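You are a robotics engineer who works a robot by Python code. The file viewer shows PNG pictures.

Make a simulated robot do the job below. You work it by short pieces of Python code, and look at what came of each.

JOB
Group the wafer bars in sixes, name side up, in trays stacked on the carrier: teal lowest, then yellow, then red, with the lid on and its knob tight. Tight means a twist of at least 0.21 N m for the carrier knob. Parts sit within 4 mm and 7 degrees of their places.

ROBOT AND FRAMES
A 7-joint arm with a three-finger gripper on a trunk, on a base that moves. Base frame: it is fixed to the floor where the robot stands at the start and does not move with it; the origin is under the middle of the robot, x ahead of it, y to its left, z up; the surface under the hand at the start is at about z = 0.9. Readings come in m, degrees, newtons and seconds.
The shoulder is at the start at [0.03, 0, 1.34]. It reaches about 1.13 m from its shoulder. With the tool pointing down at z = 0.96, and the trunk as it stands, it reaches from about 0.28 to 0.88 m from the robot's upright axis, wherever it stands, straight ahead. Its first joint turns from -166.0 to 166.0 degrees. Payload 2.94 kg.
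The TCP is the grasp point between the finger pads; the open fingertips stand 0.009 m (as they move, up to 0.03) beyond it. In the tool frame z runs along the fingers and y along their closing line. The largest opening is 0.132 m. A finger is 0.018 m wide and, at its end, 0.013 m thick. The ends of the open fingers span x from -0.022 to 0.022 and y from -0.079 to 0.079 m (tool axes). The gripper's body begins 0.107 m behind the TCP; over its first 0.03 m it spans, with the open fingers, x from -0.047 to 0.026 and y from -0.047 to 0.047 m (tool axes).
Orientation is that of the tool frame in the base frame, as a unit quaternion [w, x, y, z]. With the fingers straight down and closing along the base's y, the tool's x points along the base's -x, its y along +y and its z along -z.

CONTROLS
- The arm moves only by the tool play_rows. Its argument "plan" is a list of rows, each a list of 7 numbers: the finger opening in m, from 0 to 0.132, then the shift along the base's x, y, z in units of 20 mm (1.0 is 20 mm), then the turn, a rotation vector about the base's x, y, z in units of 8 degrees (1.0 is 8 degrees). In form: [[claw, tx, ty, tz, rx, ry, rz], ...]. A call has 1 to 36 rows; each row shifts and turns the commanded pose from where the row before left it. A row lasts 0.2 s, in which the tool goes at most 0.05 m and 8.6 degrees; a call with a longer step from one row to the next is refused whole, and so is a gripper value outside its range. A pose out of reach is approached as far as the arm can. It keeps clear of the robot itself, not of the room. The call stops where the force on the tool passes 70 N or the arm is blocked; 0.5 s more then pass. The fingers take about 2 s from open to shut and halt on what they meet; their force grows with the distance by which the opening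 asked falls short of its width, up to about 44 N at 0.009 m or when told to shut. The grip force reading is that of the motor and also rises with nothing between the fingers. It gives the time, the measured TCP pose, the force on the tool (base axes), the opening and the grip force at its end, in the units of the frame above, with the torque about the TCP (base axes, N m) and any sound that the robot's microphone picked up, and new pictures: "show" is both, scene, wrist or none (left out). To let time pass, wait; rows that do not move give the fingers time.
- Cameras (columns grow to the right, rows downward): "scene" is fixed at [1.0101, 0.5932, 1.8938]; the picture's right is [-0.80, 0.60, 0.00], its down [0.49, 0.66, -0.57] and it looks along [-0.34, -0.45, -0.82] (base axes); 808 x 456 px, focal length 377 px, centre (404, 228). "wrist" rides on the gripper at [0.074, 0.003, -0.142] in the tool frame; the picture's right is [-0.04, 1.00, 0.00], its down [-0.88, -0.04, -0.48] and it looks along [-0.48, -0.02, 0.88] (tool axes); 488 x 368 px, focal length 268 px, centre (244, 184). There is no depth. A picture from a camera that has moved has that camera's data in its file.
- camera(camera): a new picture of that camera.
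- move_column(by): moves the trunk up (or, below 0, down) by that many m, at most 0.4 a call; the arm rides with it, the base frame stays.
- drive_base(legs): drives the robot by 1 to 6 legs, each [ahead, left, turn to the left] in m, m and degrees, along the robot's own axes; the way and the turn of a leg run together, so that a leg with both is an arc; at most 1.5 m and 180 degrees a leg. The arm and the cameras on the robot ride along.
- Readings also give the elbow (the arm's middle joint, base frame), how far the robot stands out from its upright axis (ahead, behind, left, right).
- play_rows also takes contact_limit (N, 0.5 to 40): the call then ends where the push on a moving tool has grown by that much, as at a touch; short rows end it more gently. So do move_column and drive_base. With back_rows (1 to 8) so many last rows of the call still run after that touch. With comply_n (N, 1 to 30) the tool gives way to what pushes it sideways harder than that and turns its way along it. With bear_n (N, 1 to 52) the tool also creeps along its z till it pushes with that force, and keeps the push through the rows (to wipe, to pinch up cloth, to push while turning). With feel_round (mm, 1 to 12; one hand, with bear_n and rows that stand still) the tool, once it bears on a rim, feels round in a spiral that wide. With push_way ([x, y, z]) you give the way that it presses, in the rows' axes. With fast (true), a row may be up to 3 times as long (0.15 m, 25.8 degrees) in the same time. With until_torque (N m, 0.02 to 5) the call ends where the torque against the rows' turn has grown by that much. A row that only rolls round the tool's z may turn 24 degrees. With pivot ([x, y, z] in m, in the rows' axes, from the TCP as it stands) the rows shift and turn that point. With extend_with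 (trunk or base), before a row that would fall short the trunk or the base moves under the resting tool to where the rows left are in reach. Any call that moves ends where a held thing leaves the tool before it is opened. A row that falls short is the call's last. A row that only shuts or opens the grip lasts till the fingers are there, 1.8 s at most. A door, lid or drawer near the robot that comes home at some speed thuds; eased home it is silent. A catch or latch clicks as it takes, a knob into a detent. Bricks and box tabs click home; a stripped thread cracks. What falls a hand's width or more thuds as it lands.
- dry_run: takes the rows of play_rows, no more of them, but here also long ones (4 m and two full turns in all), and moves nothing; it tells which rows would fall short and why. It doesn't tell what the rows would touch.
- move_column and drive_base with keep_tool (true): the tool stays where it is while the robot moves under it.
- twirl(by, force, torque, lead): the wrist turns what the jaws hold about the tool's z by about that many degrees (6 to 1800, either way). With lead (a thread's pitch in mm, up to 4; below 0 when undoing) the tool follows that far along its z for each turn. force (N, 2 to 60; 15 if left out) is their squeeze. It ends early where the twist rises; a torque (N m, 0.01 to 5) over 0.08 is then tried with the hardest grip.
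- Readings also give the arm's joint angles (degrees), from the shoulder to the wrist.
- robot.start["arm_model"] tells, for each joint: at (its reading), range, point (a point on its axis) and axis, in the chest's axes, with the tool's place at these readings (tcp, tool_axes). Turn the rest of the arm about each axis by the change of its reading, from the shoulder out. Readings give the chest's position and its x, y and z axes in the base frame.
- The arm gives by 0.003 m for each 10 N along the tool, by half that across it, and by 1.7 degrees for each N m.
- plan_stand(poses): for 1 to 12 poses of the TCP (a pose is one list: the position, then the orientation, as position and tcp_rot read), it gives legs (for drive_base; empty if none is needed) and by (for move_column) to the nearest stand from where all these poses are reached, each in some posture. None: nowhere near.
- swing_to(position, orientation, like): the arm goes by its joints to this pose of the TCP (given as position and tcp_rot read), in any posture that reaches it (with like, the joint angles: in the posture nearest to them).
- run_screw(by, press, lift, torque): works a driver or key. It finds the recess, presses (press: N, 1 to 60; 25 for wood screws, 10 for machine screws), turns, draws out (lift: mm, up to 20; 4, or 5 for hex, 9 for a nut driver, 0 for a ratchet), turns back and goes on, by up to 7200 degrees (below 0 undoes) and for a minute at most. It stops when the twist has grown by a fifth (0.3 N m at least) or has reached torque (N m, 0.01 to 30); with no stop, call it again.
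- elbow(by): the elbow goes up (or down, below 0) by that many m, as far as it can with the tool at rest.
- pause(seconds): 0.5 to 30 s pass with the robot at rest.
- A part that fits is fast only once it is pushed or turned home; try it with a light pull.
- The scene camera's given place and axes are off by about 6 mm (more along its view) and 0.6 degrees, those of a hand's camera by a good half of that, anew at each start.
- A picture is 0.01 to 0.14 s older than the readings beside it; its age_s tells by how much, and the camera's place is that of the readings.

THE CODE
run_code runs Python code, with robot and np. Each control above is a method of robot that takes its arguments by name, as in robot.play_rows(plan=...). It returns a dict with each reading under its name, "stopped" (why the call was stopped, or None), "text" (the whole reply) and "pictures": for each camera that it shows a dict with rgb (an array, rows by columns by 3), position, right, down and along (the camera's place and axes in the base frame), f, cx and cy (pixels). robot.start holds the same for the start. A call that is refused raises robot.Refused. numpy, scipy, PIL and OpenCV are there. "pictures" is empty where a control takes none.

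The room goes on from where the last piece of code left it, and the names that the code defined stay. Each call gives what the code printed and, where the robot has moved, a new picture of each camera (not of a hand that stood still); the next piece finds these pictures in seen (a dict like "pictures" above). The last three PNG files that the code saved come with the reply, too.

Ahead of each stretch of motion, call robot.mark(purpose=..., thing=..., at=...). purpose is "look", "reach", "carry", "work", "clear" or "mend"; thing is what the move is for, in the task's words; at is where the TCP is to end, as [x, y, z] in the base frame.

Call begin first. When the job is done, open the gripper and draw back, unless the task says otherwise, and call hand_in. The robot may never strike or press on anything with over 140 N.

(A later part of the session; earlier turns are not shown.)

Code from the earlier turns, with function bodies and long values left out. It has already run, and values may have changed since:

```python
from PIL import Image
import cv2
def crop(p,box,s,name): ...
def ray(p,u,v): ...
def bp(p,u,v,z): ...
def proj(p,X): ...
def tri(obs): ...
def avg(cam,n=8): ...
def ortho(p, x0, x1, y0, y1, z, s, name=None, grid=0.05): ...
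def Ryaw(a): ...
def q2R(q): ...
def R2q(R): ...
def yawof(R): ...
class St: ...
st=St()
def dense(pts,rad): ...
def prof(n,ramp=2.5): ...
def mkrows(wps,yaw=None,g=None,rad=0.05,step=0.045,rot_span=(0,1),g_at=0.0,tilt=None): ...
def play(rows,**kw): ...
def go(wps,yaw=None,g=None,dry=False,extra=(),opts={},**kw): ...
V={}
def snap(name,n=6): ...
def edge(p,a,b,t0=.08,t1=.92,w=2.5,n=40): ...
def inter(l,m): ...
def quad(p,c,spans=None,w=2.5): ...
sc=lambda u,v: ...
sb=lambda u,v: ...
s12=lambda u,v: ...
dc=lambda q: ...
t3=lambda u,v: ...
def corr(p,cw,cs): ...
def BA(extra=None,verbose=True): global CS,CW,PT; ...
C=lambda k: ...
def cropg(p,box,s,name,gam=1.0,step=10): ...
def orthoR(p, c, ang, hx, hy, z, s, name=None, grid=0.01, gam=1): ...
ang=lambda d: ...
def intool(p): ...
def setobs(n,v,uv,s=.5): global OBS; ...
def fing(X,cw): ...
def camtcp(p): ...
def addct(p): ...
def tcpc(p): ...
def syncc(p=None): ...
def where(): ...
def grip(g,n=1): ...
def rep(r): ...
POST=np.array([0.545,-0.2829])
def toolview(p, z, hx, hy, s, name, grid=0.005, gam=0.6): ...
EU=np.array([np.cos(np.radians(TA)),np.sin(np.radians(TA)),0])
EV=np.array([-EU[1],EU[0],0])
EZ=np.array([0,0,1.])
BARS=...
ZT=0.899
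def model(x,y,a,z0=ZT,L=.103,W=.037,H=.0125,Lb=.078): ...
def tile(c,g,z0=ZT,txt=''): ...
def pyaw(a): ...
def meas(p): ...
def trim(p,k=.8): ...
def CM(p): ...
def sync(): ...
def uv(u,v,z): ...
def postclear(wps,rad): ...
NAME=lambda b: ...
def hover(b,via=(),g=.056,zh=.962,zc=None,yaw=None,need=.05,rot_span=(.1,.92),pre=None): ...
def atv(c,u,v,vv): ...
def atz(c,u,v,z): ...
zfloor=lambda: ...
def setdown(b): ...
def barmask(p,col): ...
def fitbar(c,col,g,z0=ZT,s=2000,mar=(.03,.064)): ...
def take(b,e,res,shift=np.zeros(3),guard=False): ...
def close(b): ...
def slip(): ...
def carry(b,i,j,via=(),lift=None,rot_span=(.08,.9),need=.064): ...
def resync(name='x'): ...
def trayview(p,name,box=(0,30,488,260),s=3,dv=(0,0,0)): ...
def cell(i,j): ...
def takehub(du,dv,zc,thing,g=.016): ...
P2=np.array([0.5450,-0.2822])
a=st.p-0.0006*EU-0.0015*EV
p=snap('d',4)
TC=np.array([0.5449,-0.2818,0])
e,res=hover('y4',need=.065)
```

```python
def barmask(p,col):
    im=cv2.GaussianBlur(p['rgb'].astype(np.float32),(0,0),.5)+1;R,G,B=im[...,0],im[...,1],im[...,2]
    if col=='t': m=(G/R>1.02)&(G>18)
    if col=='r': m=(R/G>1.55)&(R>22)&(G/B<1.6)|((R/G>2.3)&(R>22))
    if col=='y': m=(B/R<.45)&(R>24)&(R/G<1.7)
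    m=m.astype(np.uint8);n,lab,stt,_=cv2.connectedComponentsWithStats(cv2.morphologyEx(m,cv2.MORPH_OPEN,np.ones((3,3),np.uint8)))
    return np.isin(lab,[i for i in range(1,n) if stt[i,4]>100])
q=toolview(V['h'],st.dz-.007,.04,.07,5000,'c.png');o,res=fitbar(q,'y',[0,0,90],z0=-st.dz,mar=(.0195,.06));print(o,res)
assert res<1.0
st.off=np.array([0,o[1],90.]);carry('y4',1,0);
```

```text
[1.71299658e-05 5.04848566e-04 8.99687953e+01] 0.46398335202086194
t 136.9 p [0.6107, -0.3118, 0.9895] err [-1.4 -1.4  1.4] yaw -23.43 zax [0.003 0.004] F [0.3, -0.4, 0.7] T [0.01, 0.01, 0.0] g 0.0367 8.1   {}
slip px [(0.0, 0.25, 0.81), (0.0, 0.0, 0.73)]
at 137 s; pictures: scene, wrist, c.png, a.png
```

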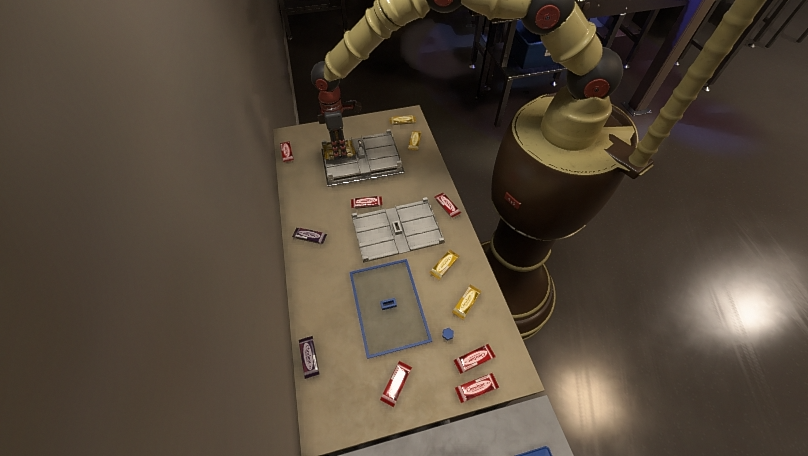

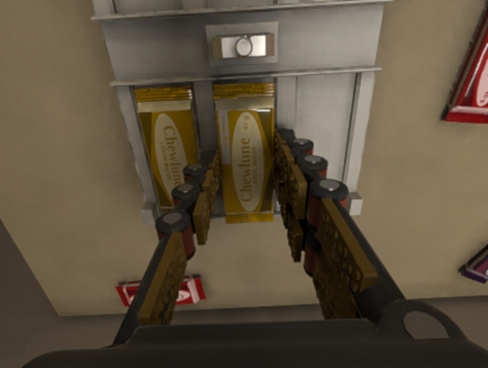

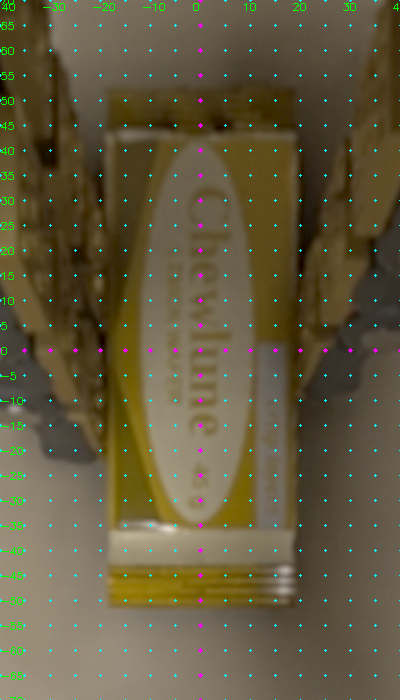

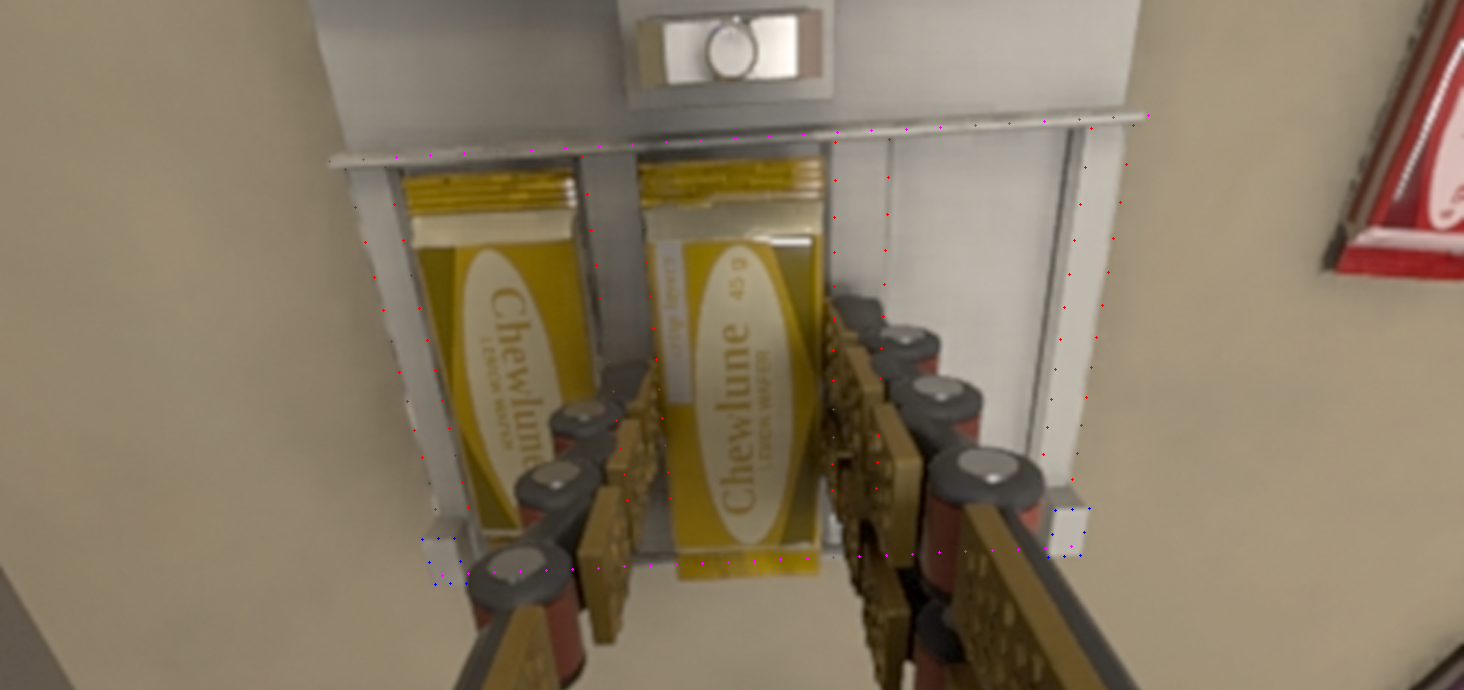

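```python
setdown('y4')
e,res=hover('y5',via=[uv(.072,.08,0)],need=.062);V['y5g']=V['g'];take('y5',e,res);carry('y5',1,1);
```

```text
t 138.0 p [0.6129, -0.3091, 0.9747] err [0.8 1.3 0.6] yaw -22.96 zax [0.001 0.006] F [-0.6, -0.2, -1.8] T [0.03, -0.03, 0.0] g 0.0367 8.3   {}
t 138.8 p [0.6123, -0.3093, 0.9738] err [ 0.2  1.1 -0.3] yaw -22.96 zax [0.005 0.003] F [-0.1, -0.9, 0.1] T [-0.02, -0.01, 0.0] g 0.0456 0.1   {'mean force': [0.0, 0.15, -0.02]}
t 143.6 p [0.5826, 0.225, 0.9616] err [ 0.6 -2.1 -0.4] yaw 13.44 zax [ 0.004 -0.002] F [-0.4, 1.0, 1.0] T [-0.02, 0.0, 0.03] g 0.0556 0.0   {}
fit [ 0.58253142  0.22652082 13.44355253] 0.562850800296826 [ 0.0005 -0.0006  0.1296]
t 144.8 p [0.5826, 0.2281, 0.9355] err [0.1 1.6 0. ] yaw 13.44 zax [ 0.004 -0.002] F [0.4, -0.1, -0.2] T [0.02, 0.01, -0.03] g 0.0556 0.1   {}
t 145.8 p [0.5822, 0.2282, 0.9355] err [-0.3  1.7  0. ] yaw 13.44 zax [ 0.002 -0.004] F [-0.3, -0.3, 0.6] T [0.04, 0.03, 0.01] g 0.0369 8.9   {'mean force': [0.04, -0.17, 0.15]}
held [ 1.00000e-04 -1.40000e-03  8.98947e+01] 0.32722739051890454 0.0367
t 150.0 p [0.6363, -0.2576, 0.9875] err [ 0.4  1.6 -0.6] yaw -23.18 zax [0. 0.] F [0.8, 0.4, 0.6] T [0.01, 0.02, -0.01] g 0.0369 8.3   {}
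slip px [(0.0, 0.25, 0.66), (0.0, 0.0, 0.96)]
at 150 s; pictures: scene, wrist, b.png, a.png
```

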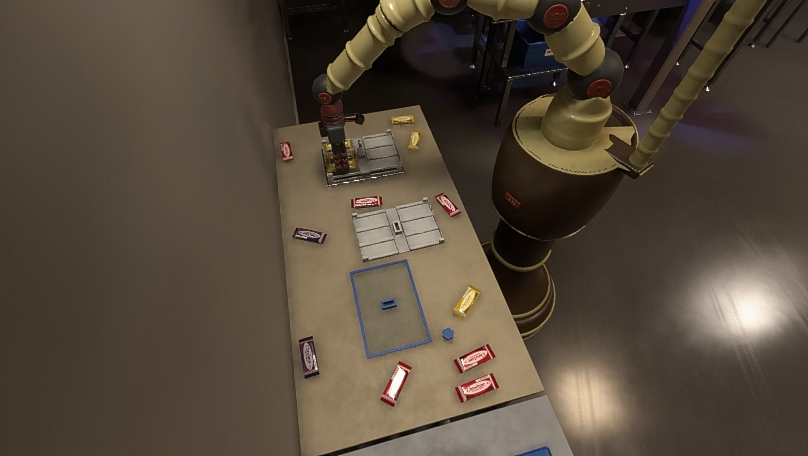

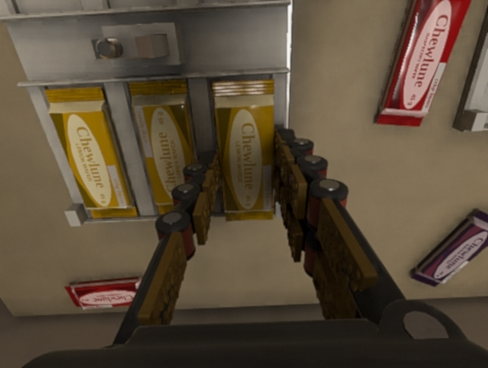

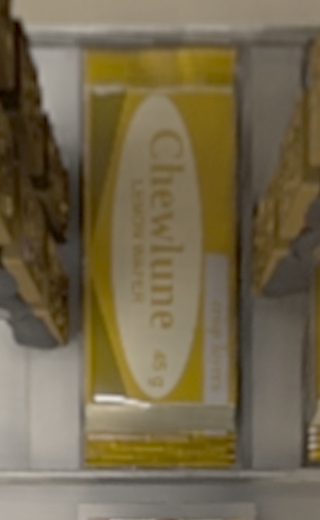

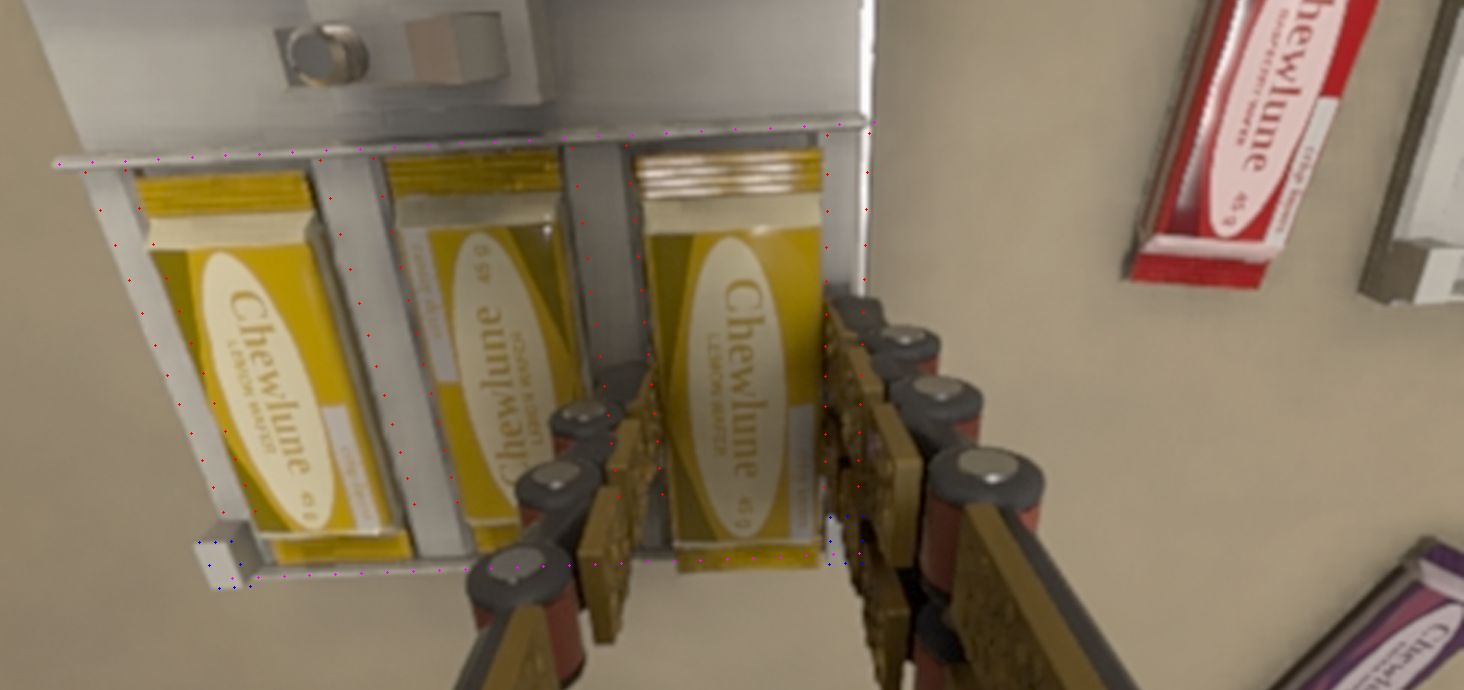

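```python
TC=TC-.0007*EV;st.place=st.place-.0007*EV
trim.__defaults__=(.65,)
setdown('y5')
e,res=hover('y6',need=.062);V['y6g']=V['g'];take('y6',e,res);V['y6h']=V['h'];carry('y6',-1,1);
```

```text
t 151.3 p [0.6359, -0.2578, 0.9746] err [0.3 2.1 0.5] yaw -23.18 zax [0. 0.] F [0.8, -0.2, 0.4] T [0.03, 0.0, 0.03] g 0.0369 8.8   {}
t 152.4 p [0.6355, -0.261, 0.9726] err [-0.1 -1.1 -1.5] yaw -23.18 zax [0. 0.] F [-0.3, 0.0, -0.6] T [-0.01, 0.01, -0.03] g 0.0457 0.3   {'mean force': [-0.18, 0.31, 0.62]}
t 157.7 p [0.6095, 0.3566, 0.9622] err [-0.5  1.   0.2] yaw 18.06 zax [ 0.002 -0.002] F [0.3, -0.2, -0.6] T [0.0, -0.02, -0.01] g 0.0558 0.1   {}
fit [ 0.6093524   0.35639964 18.41556868] 0.5591021746775396 [-0.0007  0.0008  0.5924]
t 159.0 p [0.6089, 0.3558, 0.9341] err [-0.5 -0.6 -1.4] yaw 18.53 zax [0.002 0.002] F [0.8, 0.2, -0.5] T [-0.03, 0.0, -0.02] g 0.0558 0.2   {}
t 160.2 p [0.6093, 0.356, 0.9344] err [-0.1 -0.4 -1.1] yaw 18.53 zax [0. 0.] F [-0.4, -0.1, 0.1] T [0.0, 0.0, 0.02] g 0.0369 8.7   {'mean force': [-0.06, 0.01, 0.07]}
held [-1.00000e-04 -1.00000e-03  8.98291e+01] 0.17845980152218668 0.0358
t 164.7 p [0.5014, -0.203, 0.9885] err [ 1.4 -0.9  0.4] yaw -23.07 zax [0.002 0.002] F [0.2, 0.6, -0.9] T [0.03, 0.03, 0.0] g 0.0369 9.1   {}
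slip px [(0.0, 0.25, 0.58), (0.0, 0.0, 0.96)]
at 165 s; pictures: scene, wrist, b.png, a.png
```

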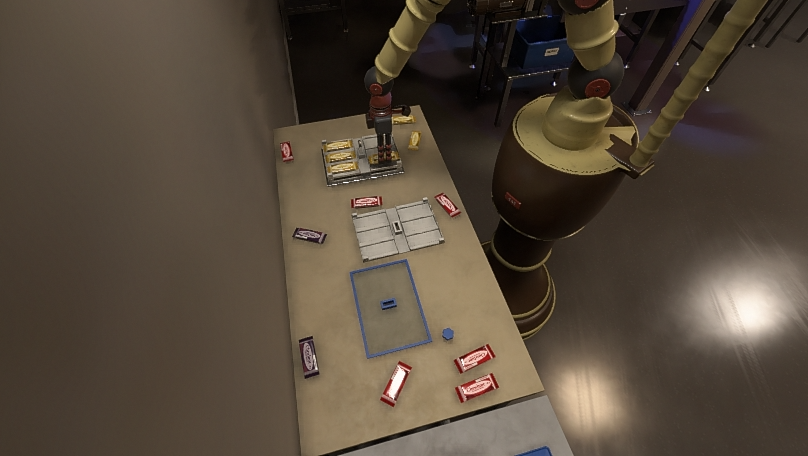

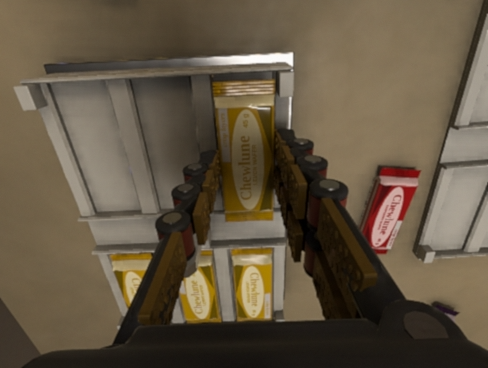

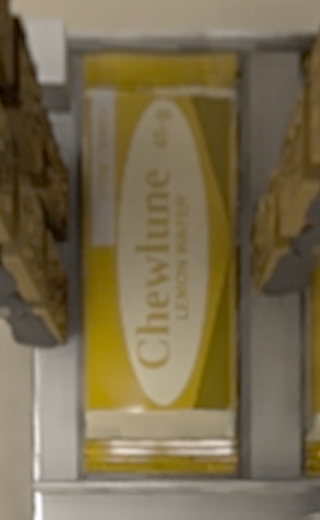

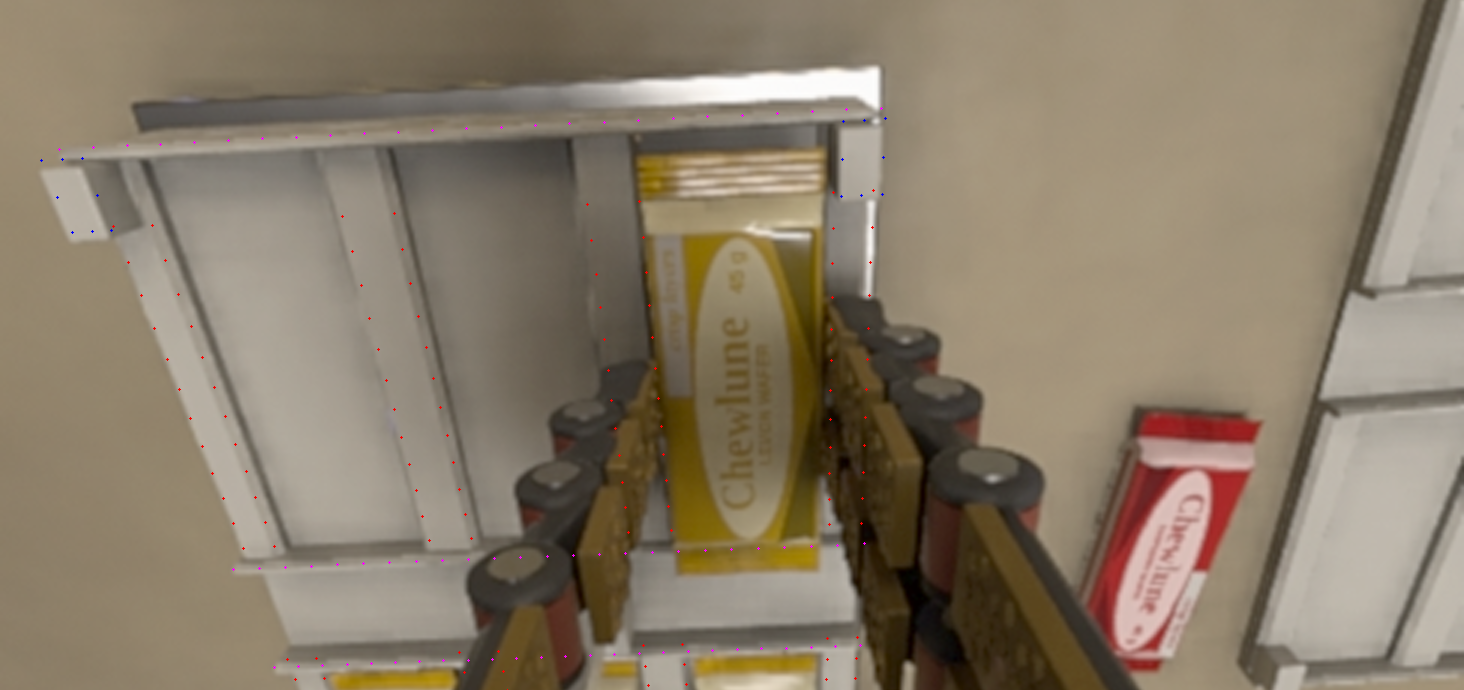

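```python
TC=TC-.0004*EV;st.place=st.place-.0004*EV
setdown('y6')
e,res=hover('y3',need=.062);take('y3',e,res);carry('y3',-1,0);
```

```text
t 165.8 p [0.5002, -0.2032, 0.974] err [ 0.4 -0.7 -0.1] yaw -23.07 zax [0.    0.002] F [0.4, -0.2, 0.0] T [0.02, -0.04, 0.03] g 0.0369 8.8   {}
t 166.8 p [0.4998, -0.203, 0.9738] err [ 0.  -0.5 -0.3] yaw -23.07 zax [0.    0.002] F [-0.6, 0.5, 1.4] T [-0.02, -0.03, 0.01] g 0.0455 0.1   {'mean force': [0.1, 0.72, 1.26]}
t 169.7 p [0.3217, -0.2549, 0.9618] err [-1.3 -0.9 -0.2] yaw 44.31 zax [0. 0.] F [-0.6, 0.4, 0.4] T [-0.03, -0.03, 0.0] g 0.0557 0.2   {}
fit [ 0.32331857 -0.25268967 44.80655936] 1.182660054840425 [3.000e-04 1.400e-03 5.993e-01]
Traceback (most recent call last):
  File "code55", line 4, in <module>
    e,res=hover('y3',need=.062);take('y3',e,res);carry('y3',-1,0);
                                ~~~~^^^^^^^^^^^^
  File "code37", line 3, in take
    assert res<1.0 and np.linalg.norm(e[:2]-st.p[:2])<.008,'check the bar'
           ^^^^^^^^^^^^^^^^^^^^^^^^^^^^^^^^^^^^^^^^^^^^^^^
AssertionError: check the bar
at 170 s; pictures: scene, wrist, b.png
```

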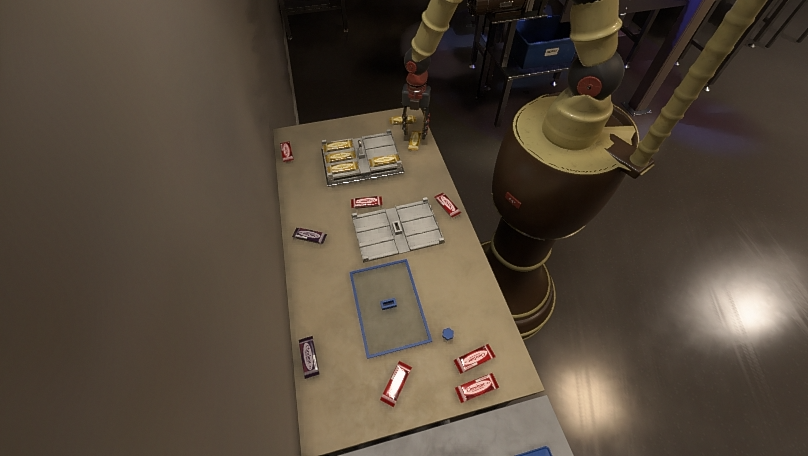

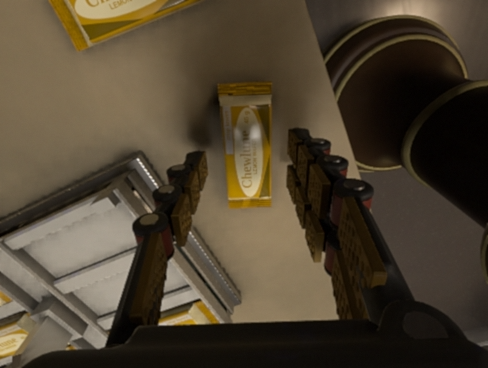

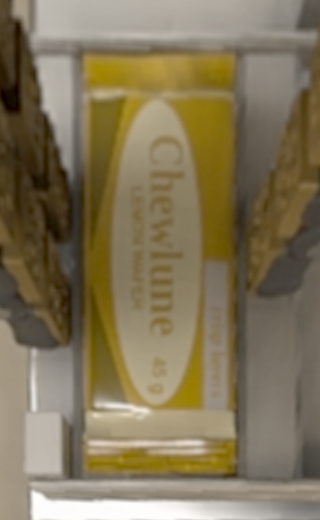

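```python
c=CM(V['g']);e,res=fitbar(c,'y',BARS['y3'],mar=(.021,.06));print(e,res,meas(V['g'])[0],tcpc(V['g'])[0])
im=orthoR(c,e[:2],e[2]-90,.035,.065,ZT+.007,3000,None,0)
Image.fromarray(np.hstack([tile(c,e),np.repeat(barmask({'rgb':im},'y')[...,None]*np.uint8(255),3,2)])).resize((840,780)).save('a.png')
```

```text
[ 0.32407523 -0.25219582 45.1734454 ] 1.013248403718262 [ 0.3212932  -0.25519905  0.96154433] [ 0.32088641 -0.25549811  0.96128866]
at 170 s; pictures: a.png
```

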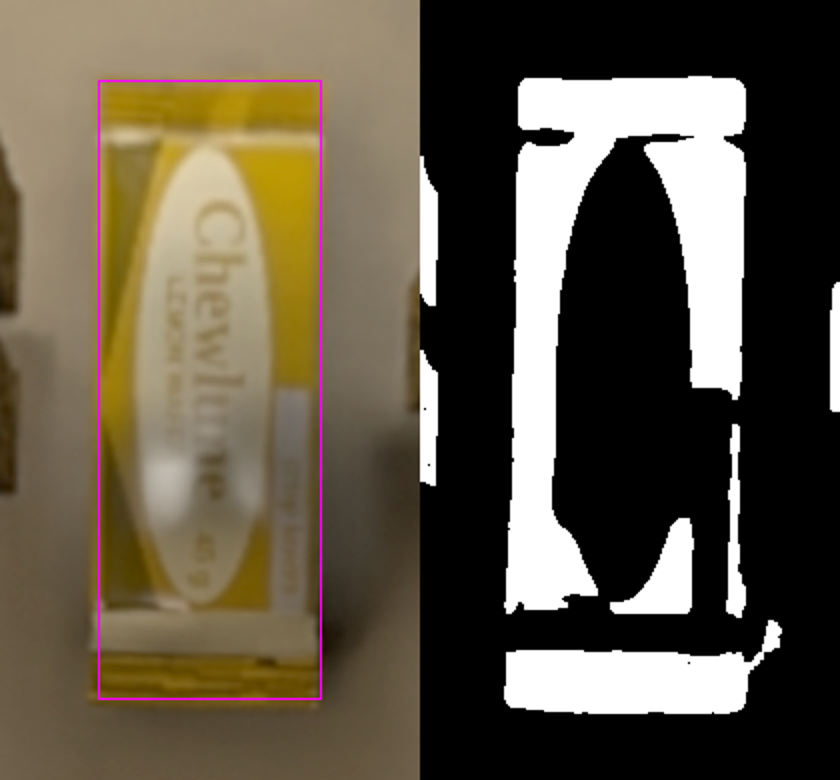

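```python
e=np.array([.3228,-.2523,44.2]);take('y3',e,.5);carry('y3',-1,0);
print(fitbar(C('w1'),'y',BARS['y3']));c=C('w0');print(bp(c,650/3,183/3,.906),bp(c,715/3,214/3,.906),bp(c,812/3,10/3,.906),BARS['y2'])
```

```text
t 170.8 p [0.3226, -0.2536, 0.9338] err [-0.2 -1.3 -1.7] yaw 44.31 zax [0. 0.] F [0.5, -0.4, -0.2] T [-0.02, 0.01, -0.01] g 0.0557 0.1   {}
t 172.0 p [0.3228, -0.2539, 0.9343] err [ 0.  -1.6 -1.2] yaw 44.31 zax [-0.003  0.001] F [0.2, 0.7, -0.7] T [0.01, 0.01, 0.01] g 0.0369 8.8   {'mean force': [-0.04, 0.43, -0.03]}
held [-0.00000e+00 -2.20000e-03  8.98459e+01] 0.39514584458519936 0.0356
t 174.9 p [0.4781, -0.2549, 0.9876] err [-0.7 -0.  -0.5] yaw -22.96 zax [0. 0.] F [-0.7, 0.0, -1.0] T [0.01, 0.0, 0.01] g 0.0369 9.3   {}
slip px [(0.0, -0.25, 0.59), (0.0, 0.0, 0.95)]
(array([ 0.32451847, -0.25428397, 44.20196923]), 0.5314154465074238)
[ 0.32594455 -0.41625524  0.906     ] [ 0.34195604 -0.38428742  0.906     ] [ 0.25681507 -0.33452594  0.906     ] [  0.29103762  -0.37410674 -34.28355567]
at 175 s; pictures: scene, wrist, a.png
```

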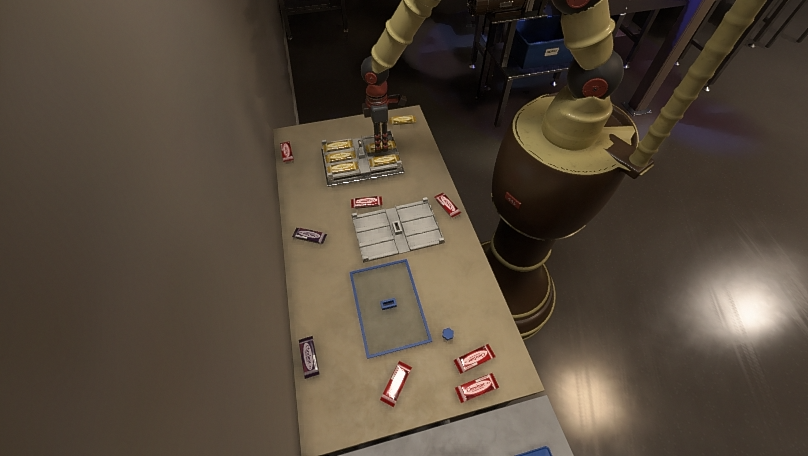

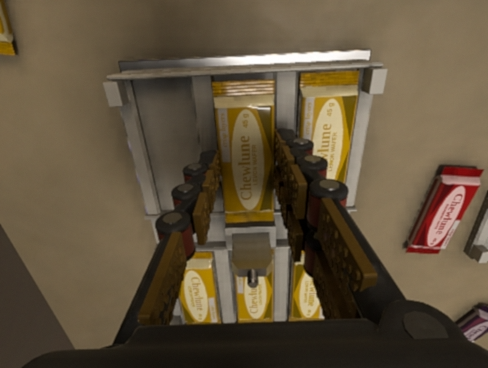

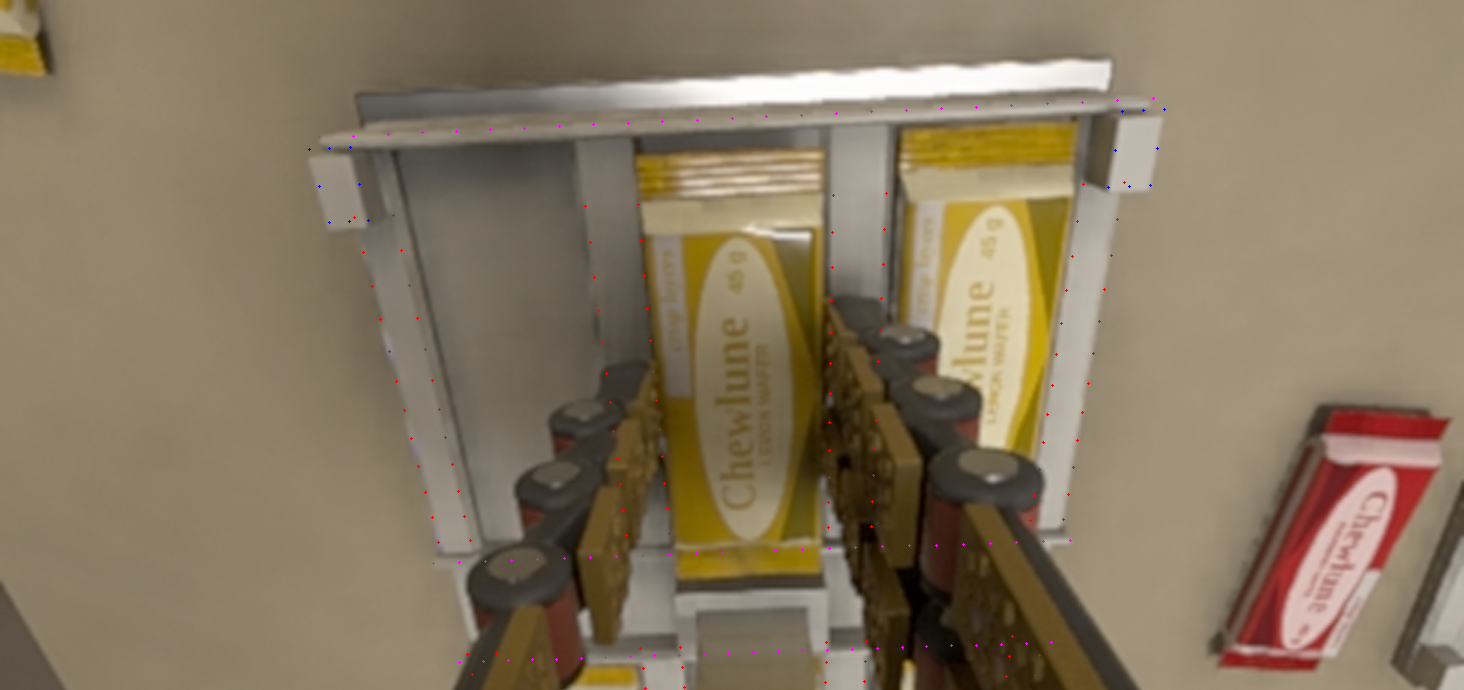

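```python
st.place=st.place-.0011*EU
setdown('y3')
BARS['y2']=np.array([.2895,-.374,-30.])
e,res=hover('y2',need=.062);take('y2',e,res);carry('y2',-1,-1);
```

```text
t 176.2 p [0.4778, -0.2546, 0.9734] err [-0.  -0.1 -0.7] yaw -22.96 zax [0. 0.] F [0.4, -0.7, 0.0] T [-0.01, -0.02, -0.03] g 0.0369 8.4   {}
t 177.0 p [0.4783, -0.255, 0.9735] err [ 0.5 -0.5 -0.6] yaw -23.18 zax [-0.002  0.   ] F [0.2, 0.3, 0.4] T [0.0, 0.0, 0.03] g 0.0458 0.1   {'mean force': [-0.21, 0.16, -0.14]}
t 179.4 p [0.2905, -0.3718, 0.9612] err [ 1.   2.2 -0.8] yaw -30.02 zax [-0.001  0.002] F [0.5, 0.2, 0.5] T [-0.02, -0.02, 0.02] g 0.0558 0.1   {}
fit [  0.28969174  -0.37515575 -30.03798277] 0.6884323263040215 [ 0.0002 -0.0012 -0.038 ]
t 180.4 p [0.2897, -0.3762, 0.9362] err [ 0.  -1.   0.7] yaw -30.02 zax [-0.001  0.002] F [0.3, -0.9, 0.1] T [0.03, 0.0, -0.01] g 0.0558 0.1   {}
t 181.4 p [0.29, -0.3766, 0.9366] err [ 0.3 -1.4  1.1] yaw -30.02 zax [-0.001  0.002] F [-0.7, 0.7, 0.1] T [-0.01, 0.0, 0.01] g 0.0366 8.6   {'mean force': [0.22, -0.04, -0.01]}
held [2.00000e-04 7.00000e-04 9.01432e+01] 0.3560803885030856 0.0373
t 183.7 p [0.4523, -0.3069, 0.9885] err [-1.8 -1.3  0.4] yaw -23.18 zax [0. 0.] F [0.5, 0.7, -0.6] T [0.05, 0.02, -0.02] g 0.0366 9.1   {}
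slip px [(0.0, 0.0, 0.83), (0.0, 0.0, 0.98)]
at 184 s; pictures: scene, wrist, b.png, a.png
```

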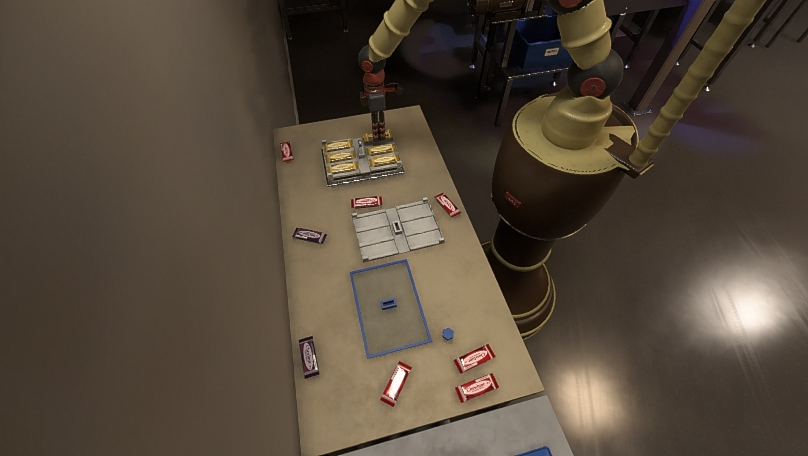

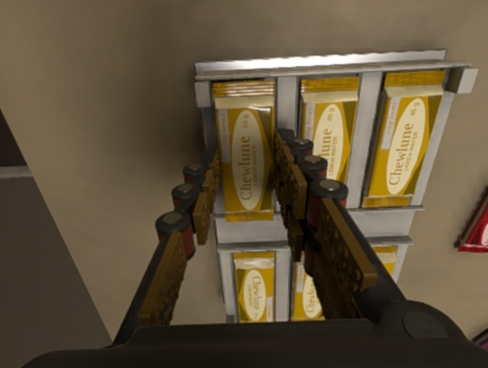

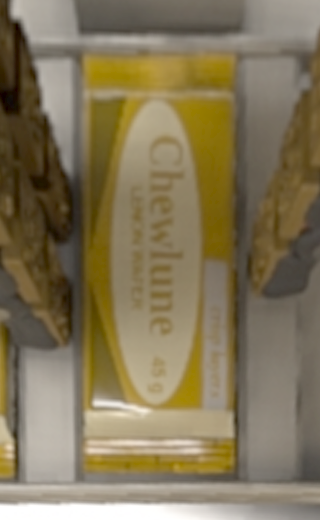

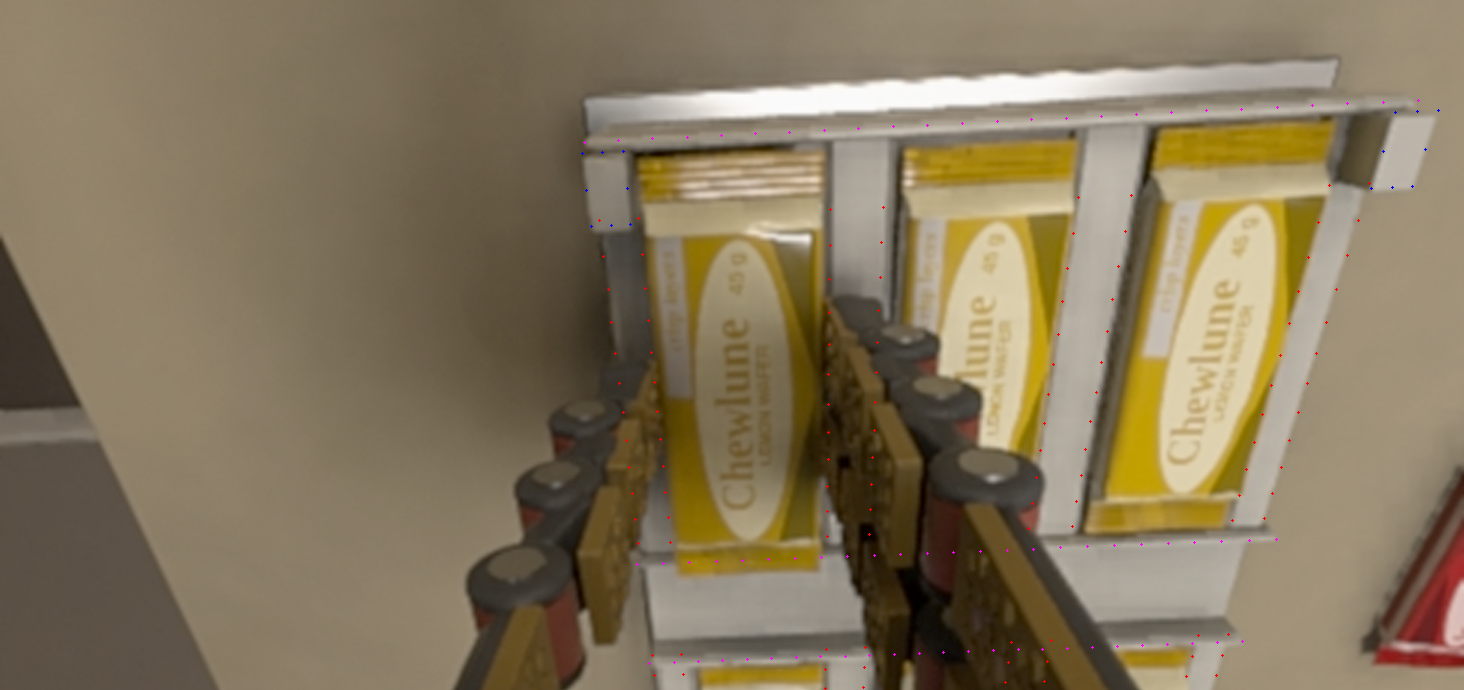

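```python
st.place=st.place+.0007*EU
setdown('y2')
S5=avg('scene',8);orthoR(C(S5),(0.6215,0.0415),-21,.15,.11,.9193,4500,'a.png');
```

```text
t 184.9 p [0.455, -0.3047, 0.9746] err [0.3 1.2 0.5] yaw -23.18 zax [0. 0.] F [-0.5, -0.1, -0.7] T [-0.03, 0.01, 0.01] g 0.0366 9.0   {}
t 185.9 p [0.4555, -0.3042, 0.9747] err [0.8 1.7 0.6] yaw -23.18 zax [-0.002  0.002] F [-0.3, 0.2, 0.3] T [-0.04, 0.02, -0.02] g 0.0456 0.1   {'mean force': [0.23, 0.28, -0.18]}
at 186 s; pictures: scene, wrist, b.png, a.png
```

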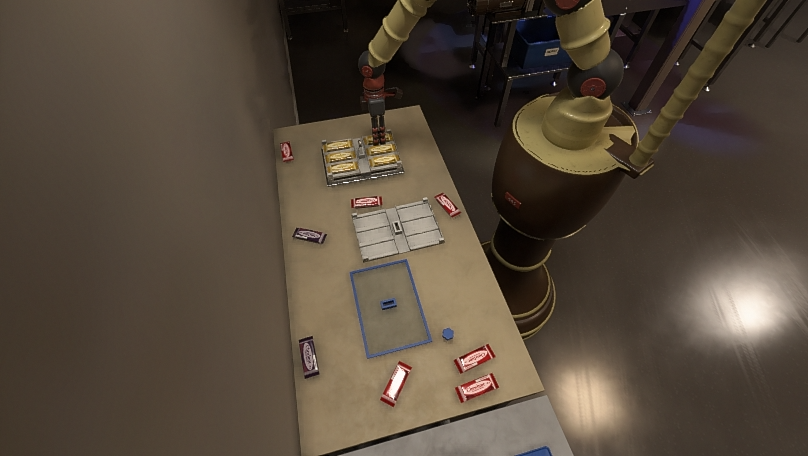

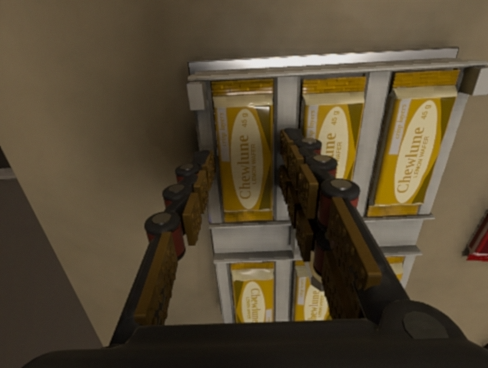

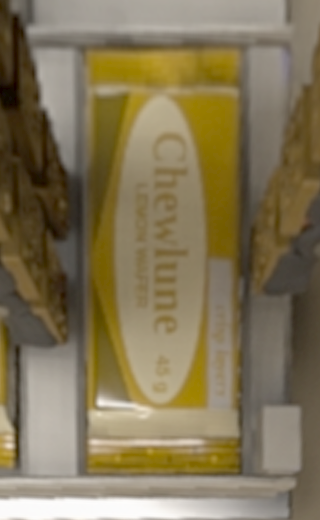

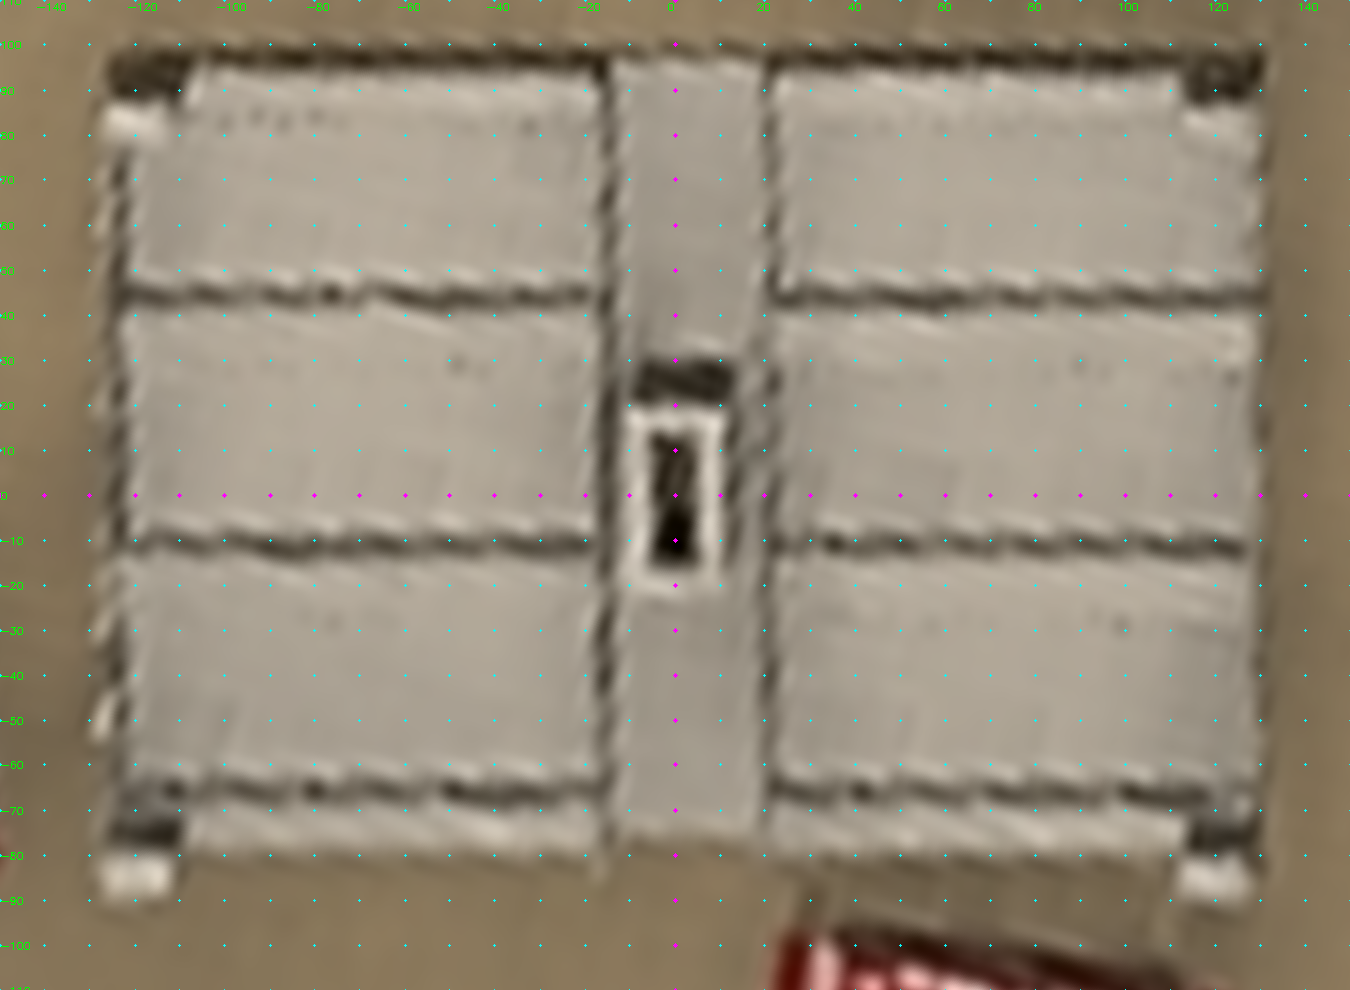

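```python
H2=np.array([0.620,0.0385])
robot.mark(purpose='reach',thing='third tray',at=[*H2,.945])
wps=[[*st.p[:2],1.01],[*H2,1.0],[*H2,.958]];print(postclear(wps,[.02,.03]))
go(wps,yaw=68.8,g=.032,rad=[.02,.03],rot_span=(.06,.95),g_at=.08)
p=snap('g',4);print(meas(p)[0]);toolview(p,meas(p)[0][2]-.9190,.04,.1,5000,'a.png');
S4=avg('scene',6);crop(S4,(305,120,425,200),8,'b.png')
```

```text
0.0668059434915398
t 189.5 p [0.6202, 0.0389, 0.9589] err [0.2 0.4 0.9] yaw 68.65 zax [0.001 0.006] F [1.0, -0.1, 0.7] T [-0.04, 0.0, 0.02] g 0.0314 0.0   {}
[0.6207247  0.03884482 0.95845413]
at 190 s; pictures: scene, wrist, a.png, b.png
```

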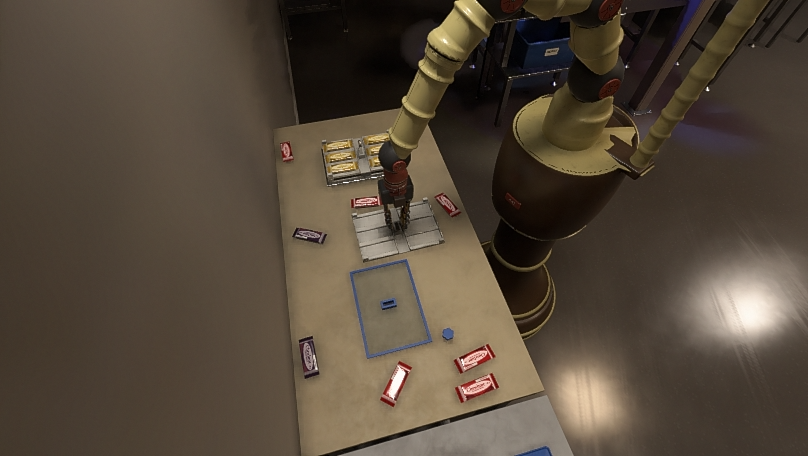

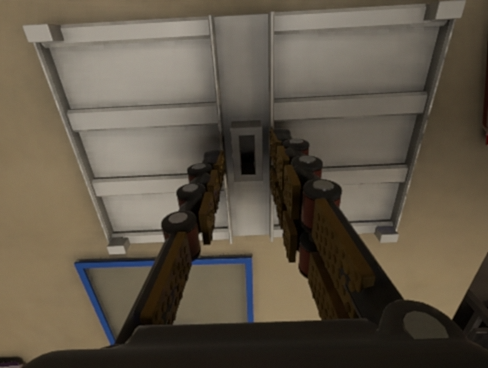

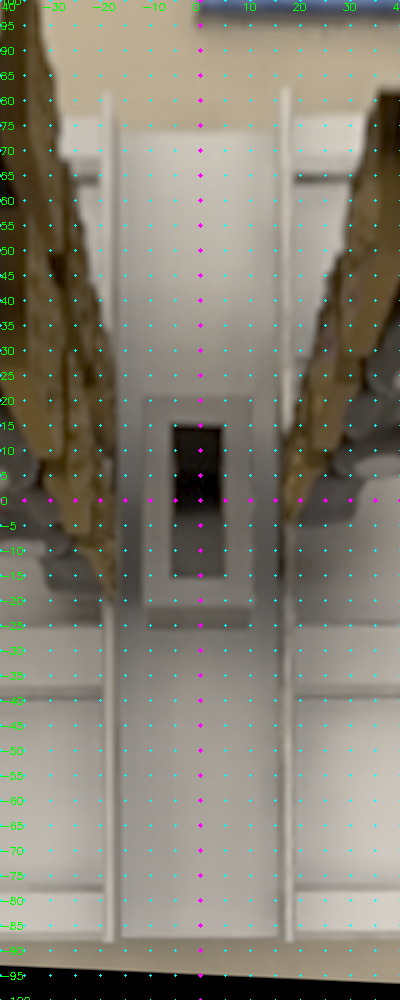

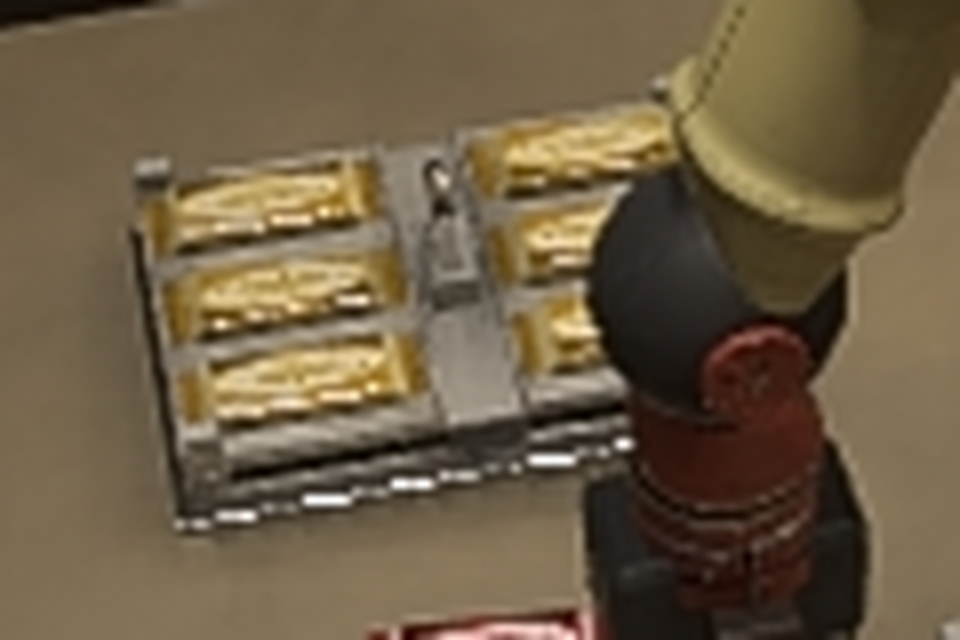

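```python
takehub(-.0004,0,.945,'third tray')
robot.mark(purpose='carry',thing='third tray',at=[*POST,0.999])
st.p[2]=min(st.p[2]+.0015,st.zt)
go([[*st.p[:2],1.075],[*P2,1.075],[*P2,1.056]],yaw=66.85,rad=[.085,.018],step=.04)
p=snap('p',4);print(meas(p)[0]);toolview(p,meas(p)[0][2]-1.003,.03,.04,10000,'a.png');toolview(p,.0265,.03,.04,10000,'b.png');
```

```text
t 191.7 p [0.6209, 0.039, 0.9454] err [1.3 0.4 3.4] yaw 68.65 zax [0.001 0.006] F [-0.3, -0.3, -0.1] T [0.04, -0.01, 0.0] g 0.0314 0.1 STOP stopped in row 7: the force on the tool changed by as much as was asked; the commanded pose now lies on the ro {}
t 192.7 p [0.6204, 0.0385, 0.9451] err [-0.5 -0.5 -0.3] yaw 68.65 zax [-0.002  0.006] F [-0.3, -0.4, -0.3] T [-0.12, 0.06, -0.03] g 0.0221 27.2   {'mean force': [-0.17, 0.21, 0.91]}
t 196.0 p [0.544, -0.2832, 1.0541] err [-1.  -1.  -1.9] yaw 66.90 zax [0.005 0.003] F [-0.1, 0.6, -1.7] T [0.02, -0.02, 0.01] g 0.0221 26.8   {}
[ 0.54363242 -0.28343877  1.05435795]
at 196 s; pictures: scene, wrist, a.png, b.png
```

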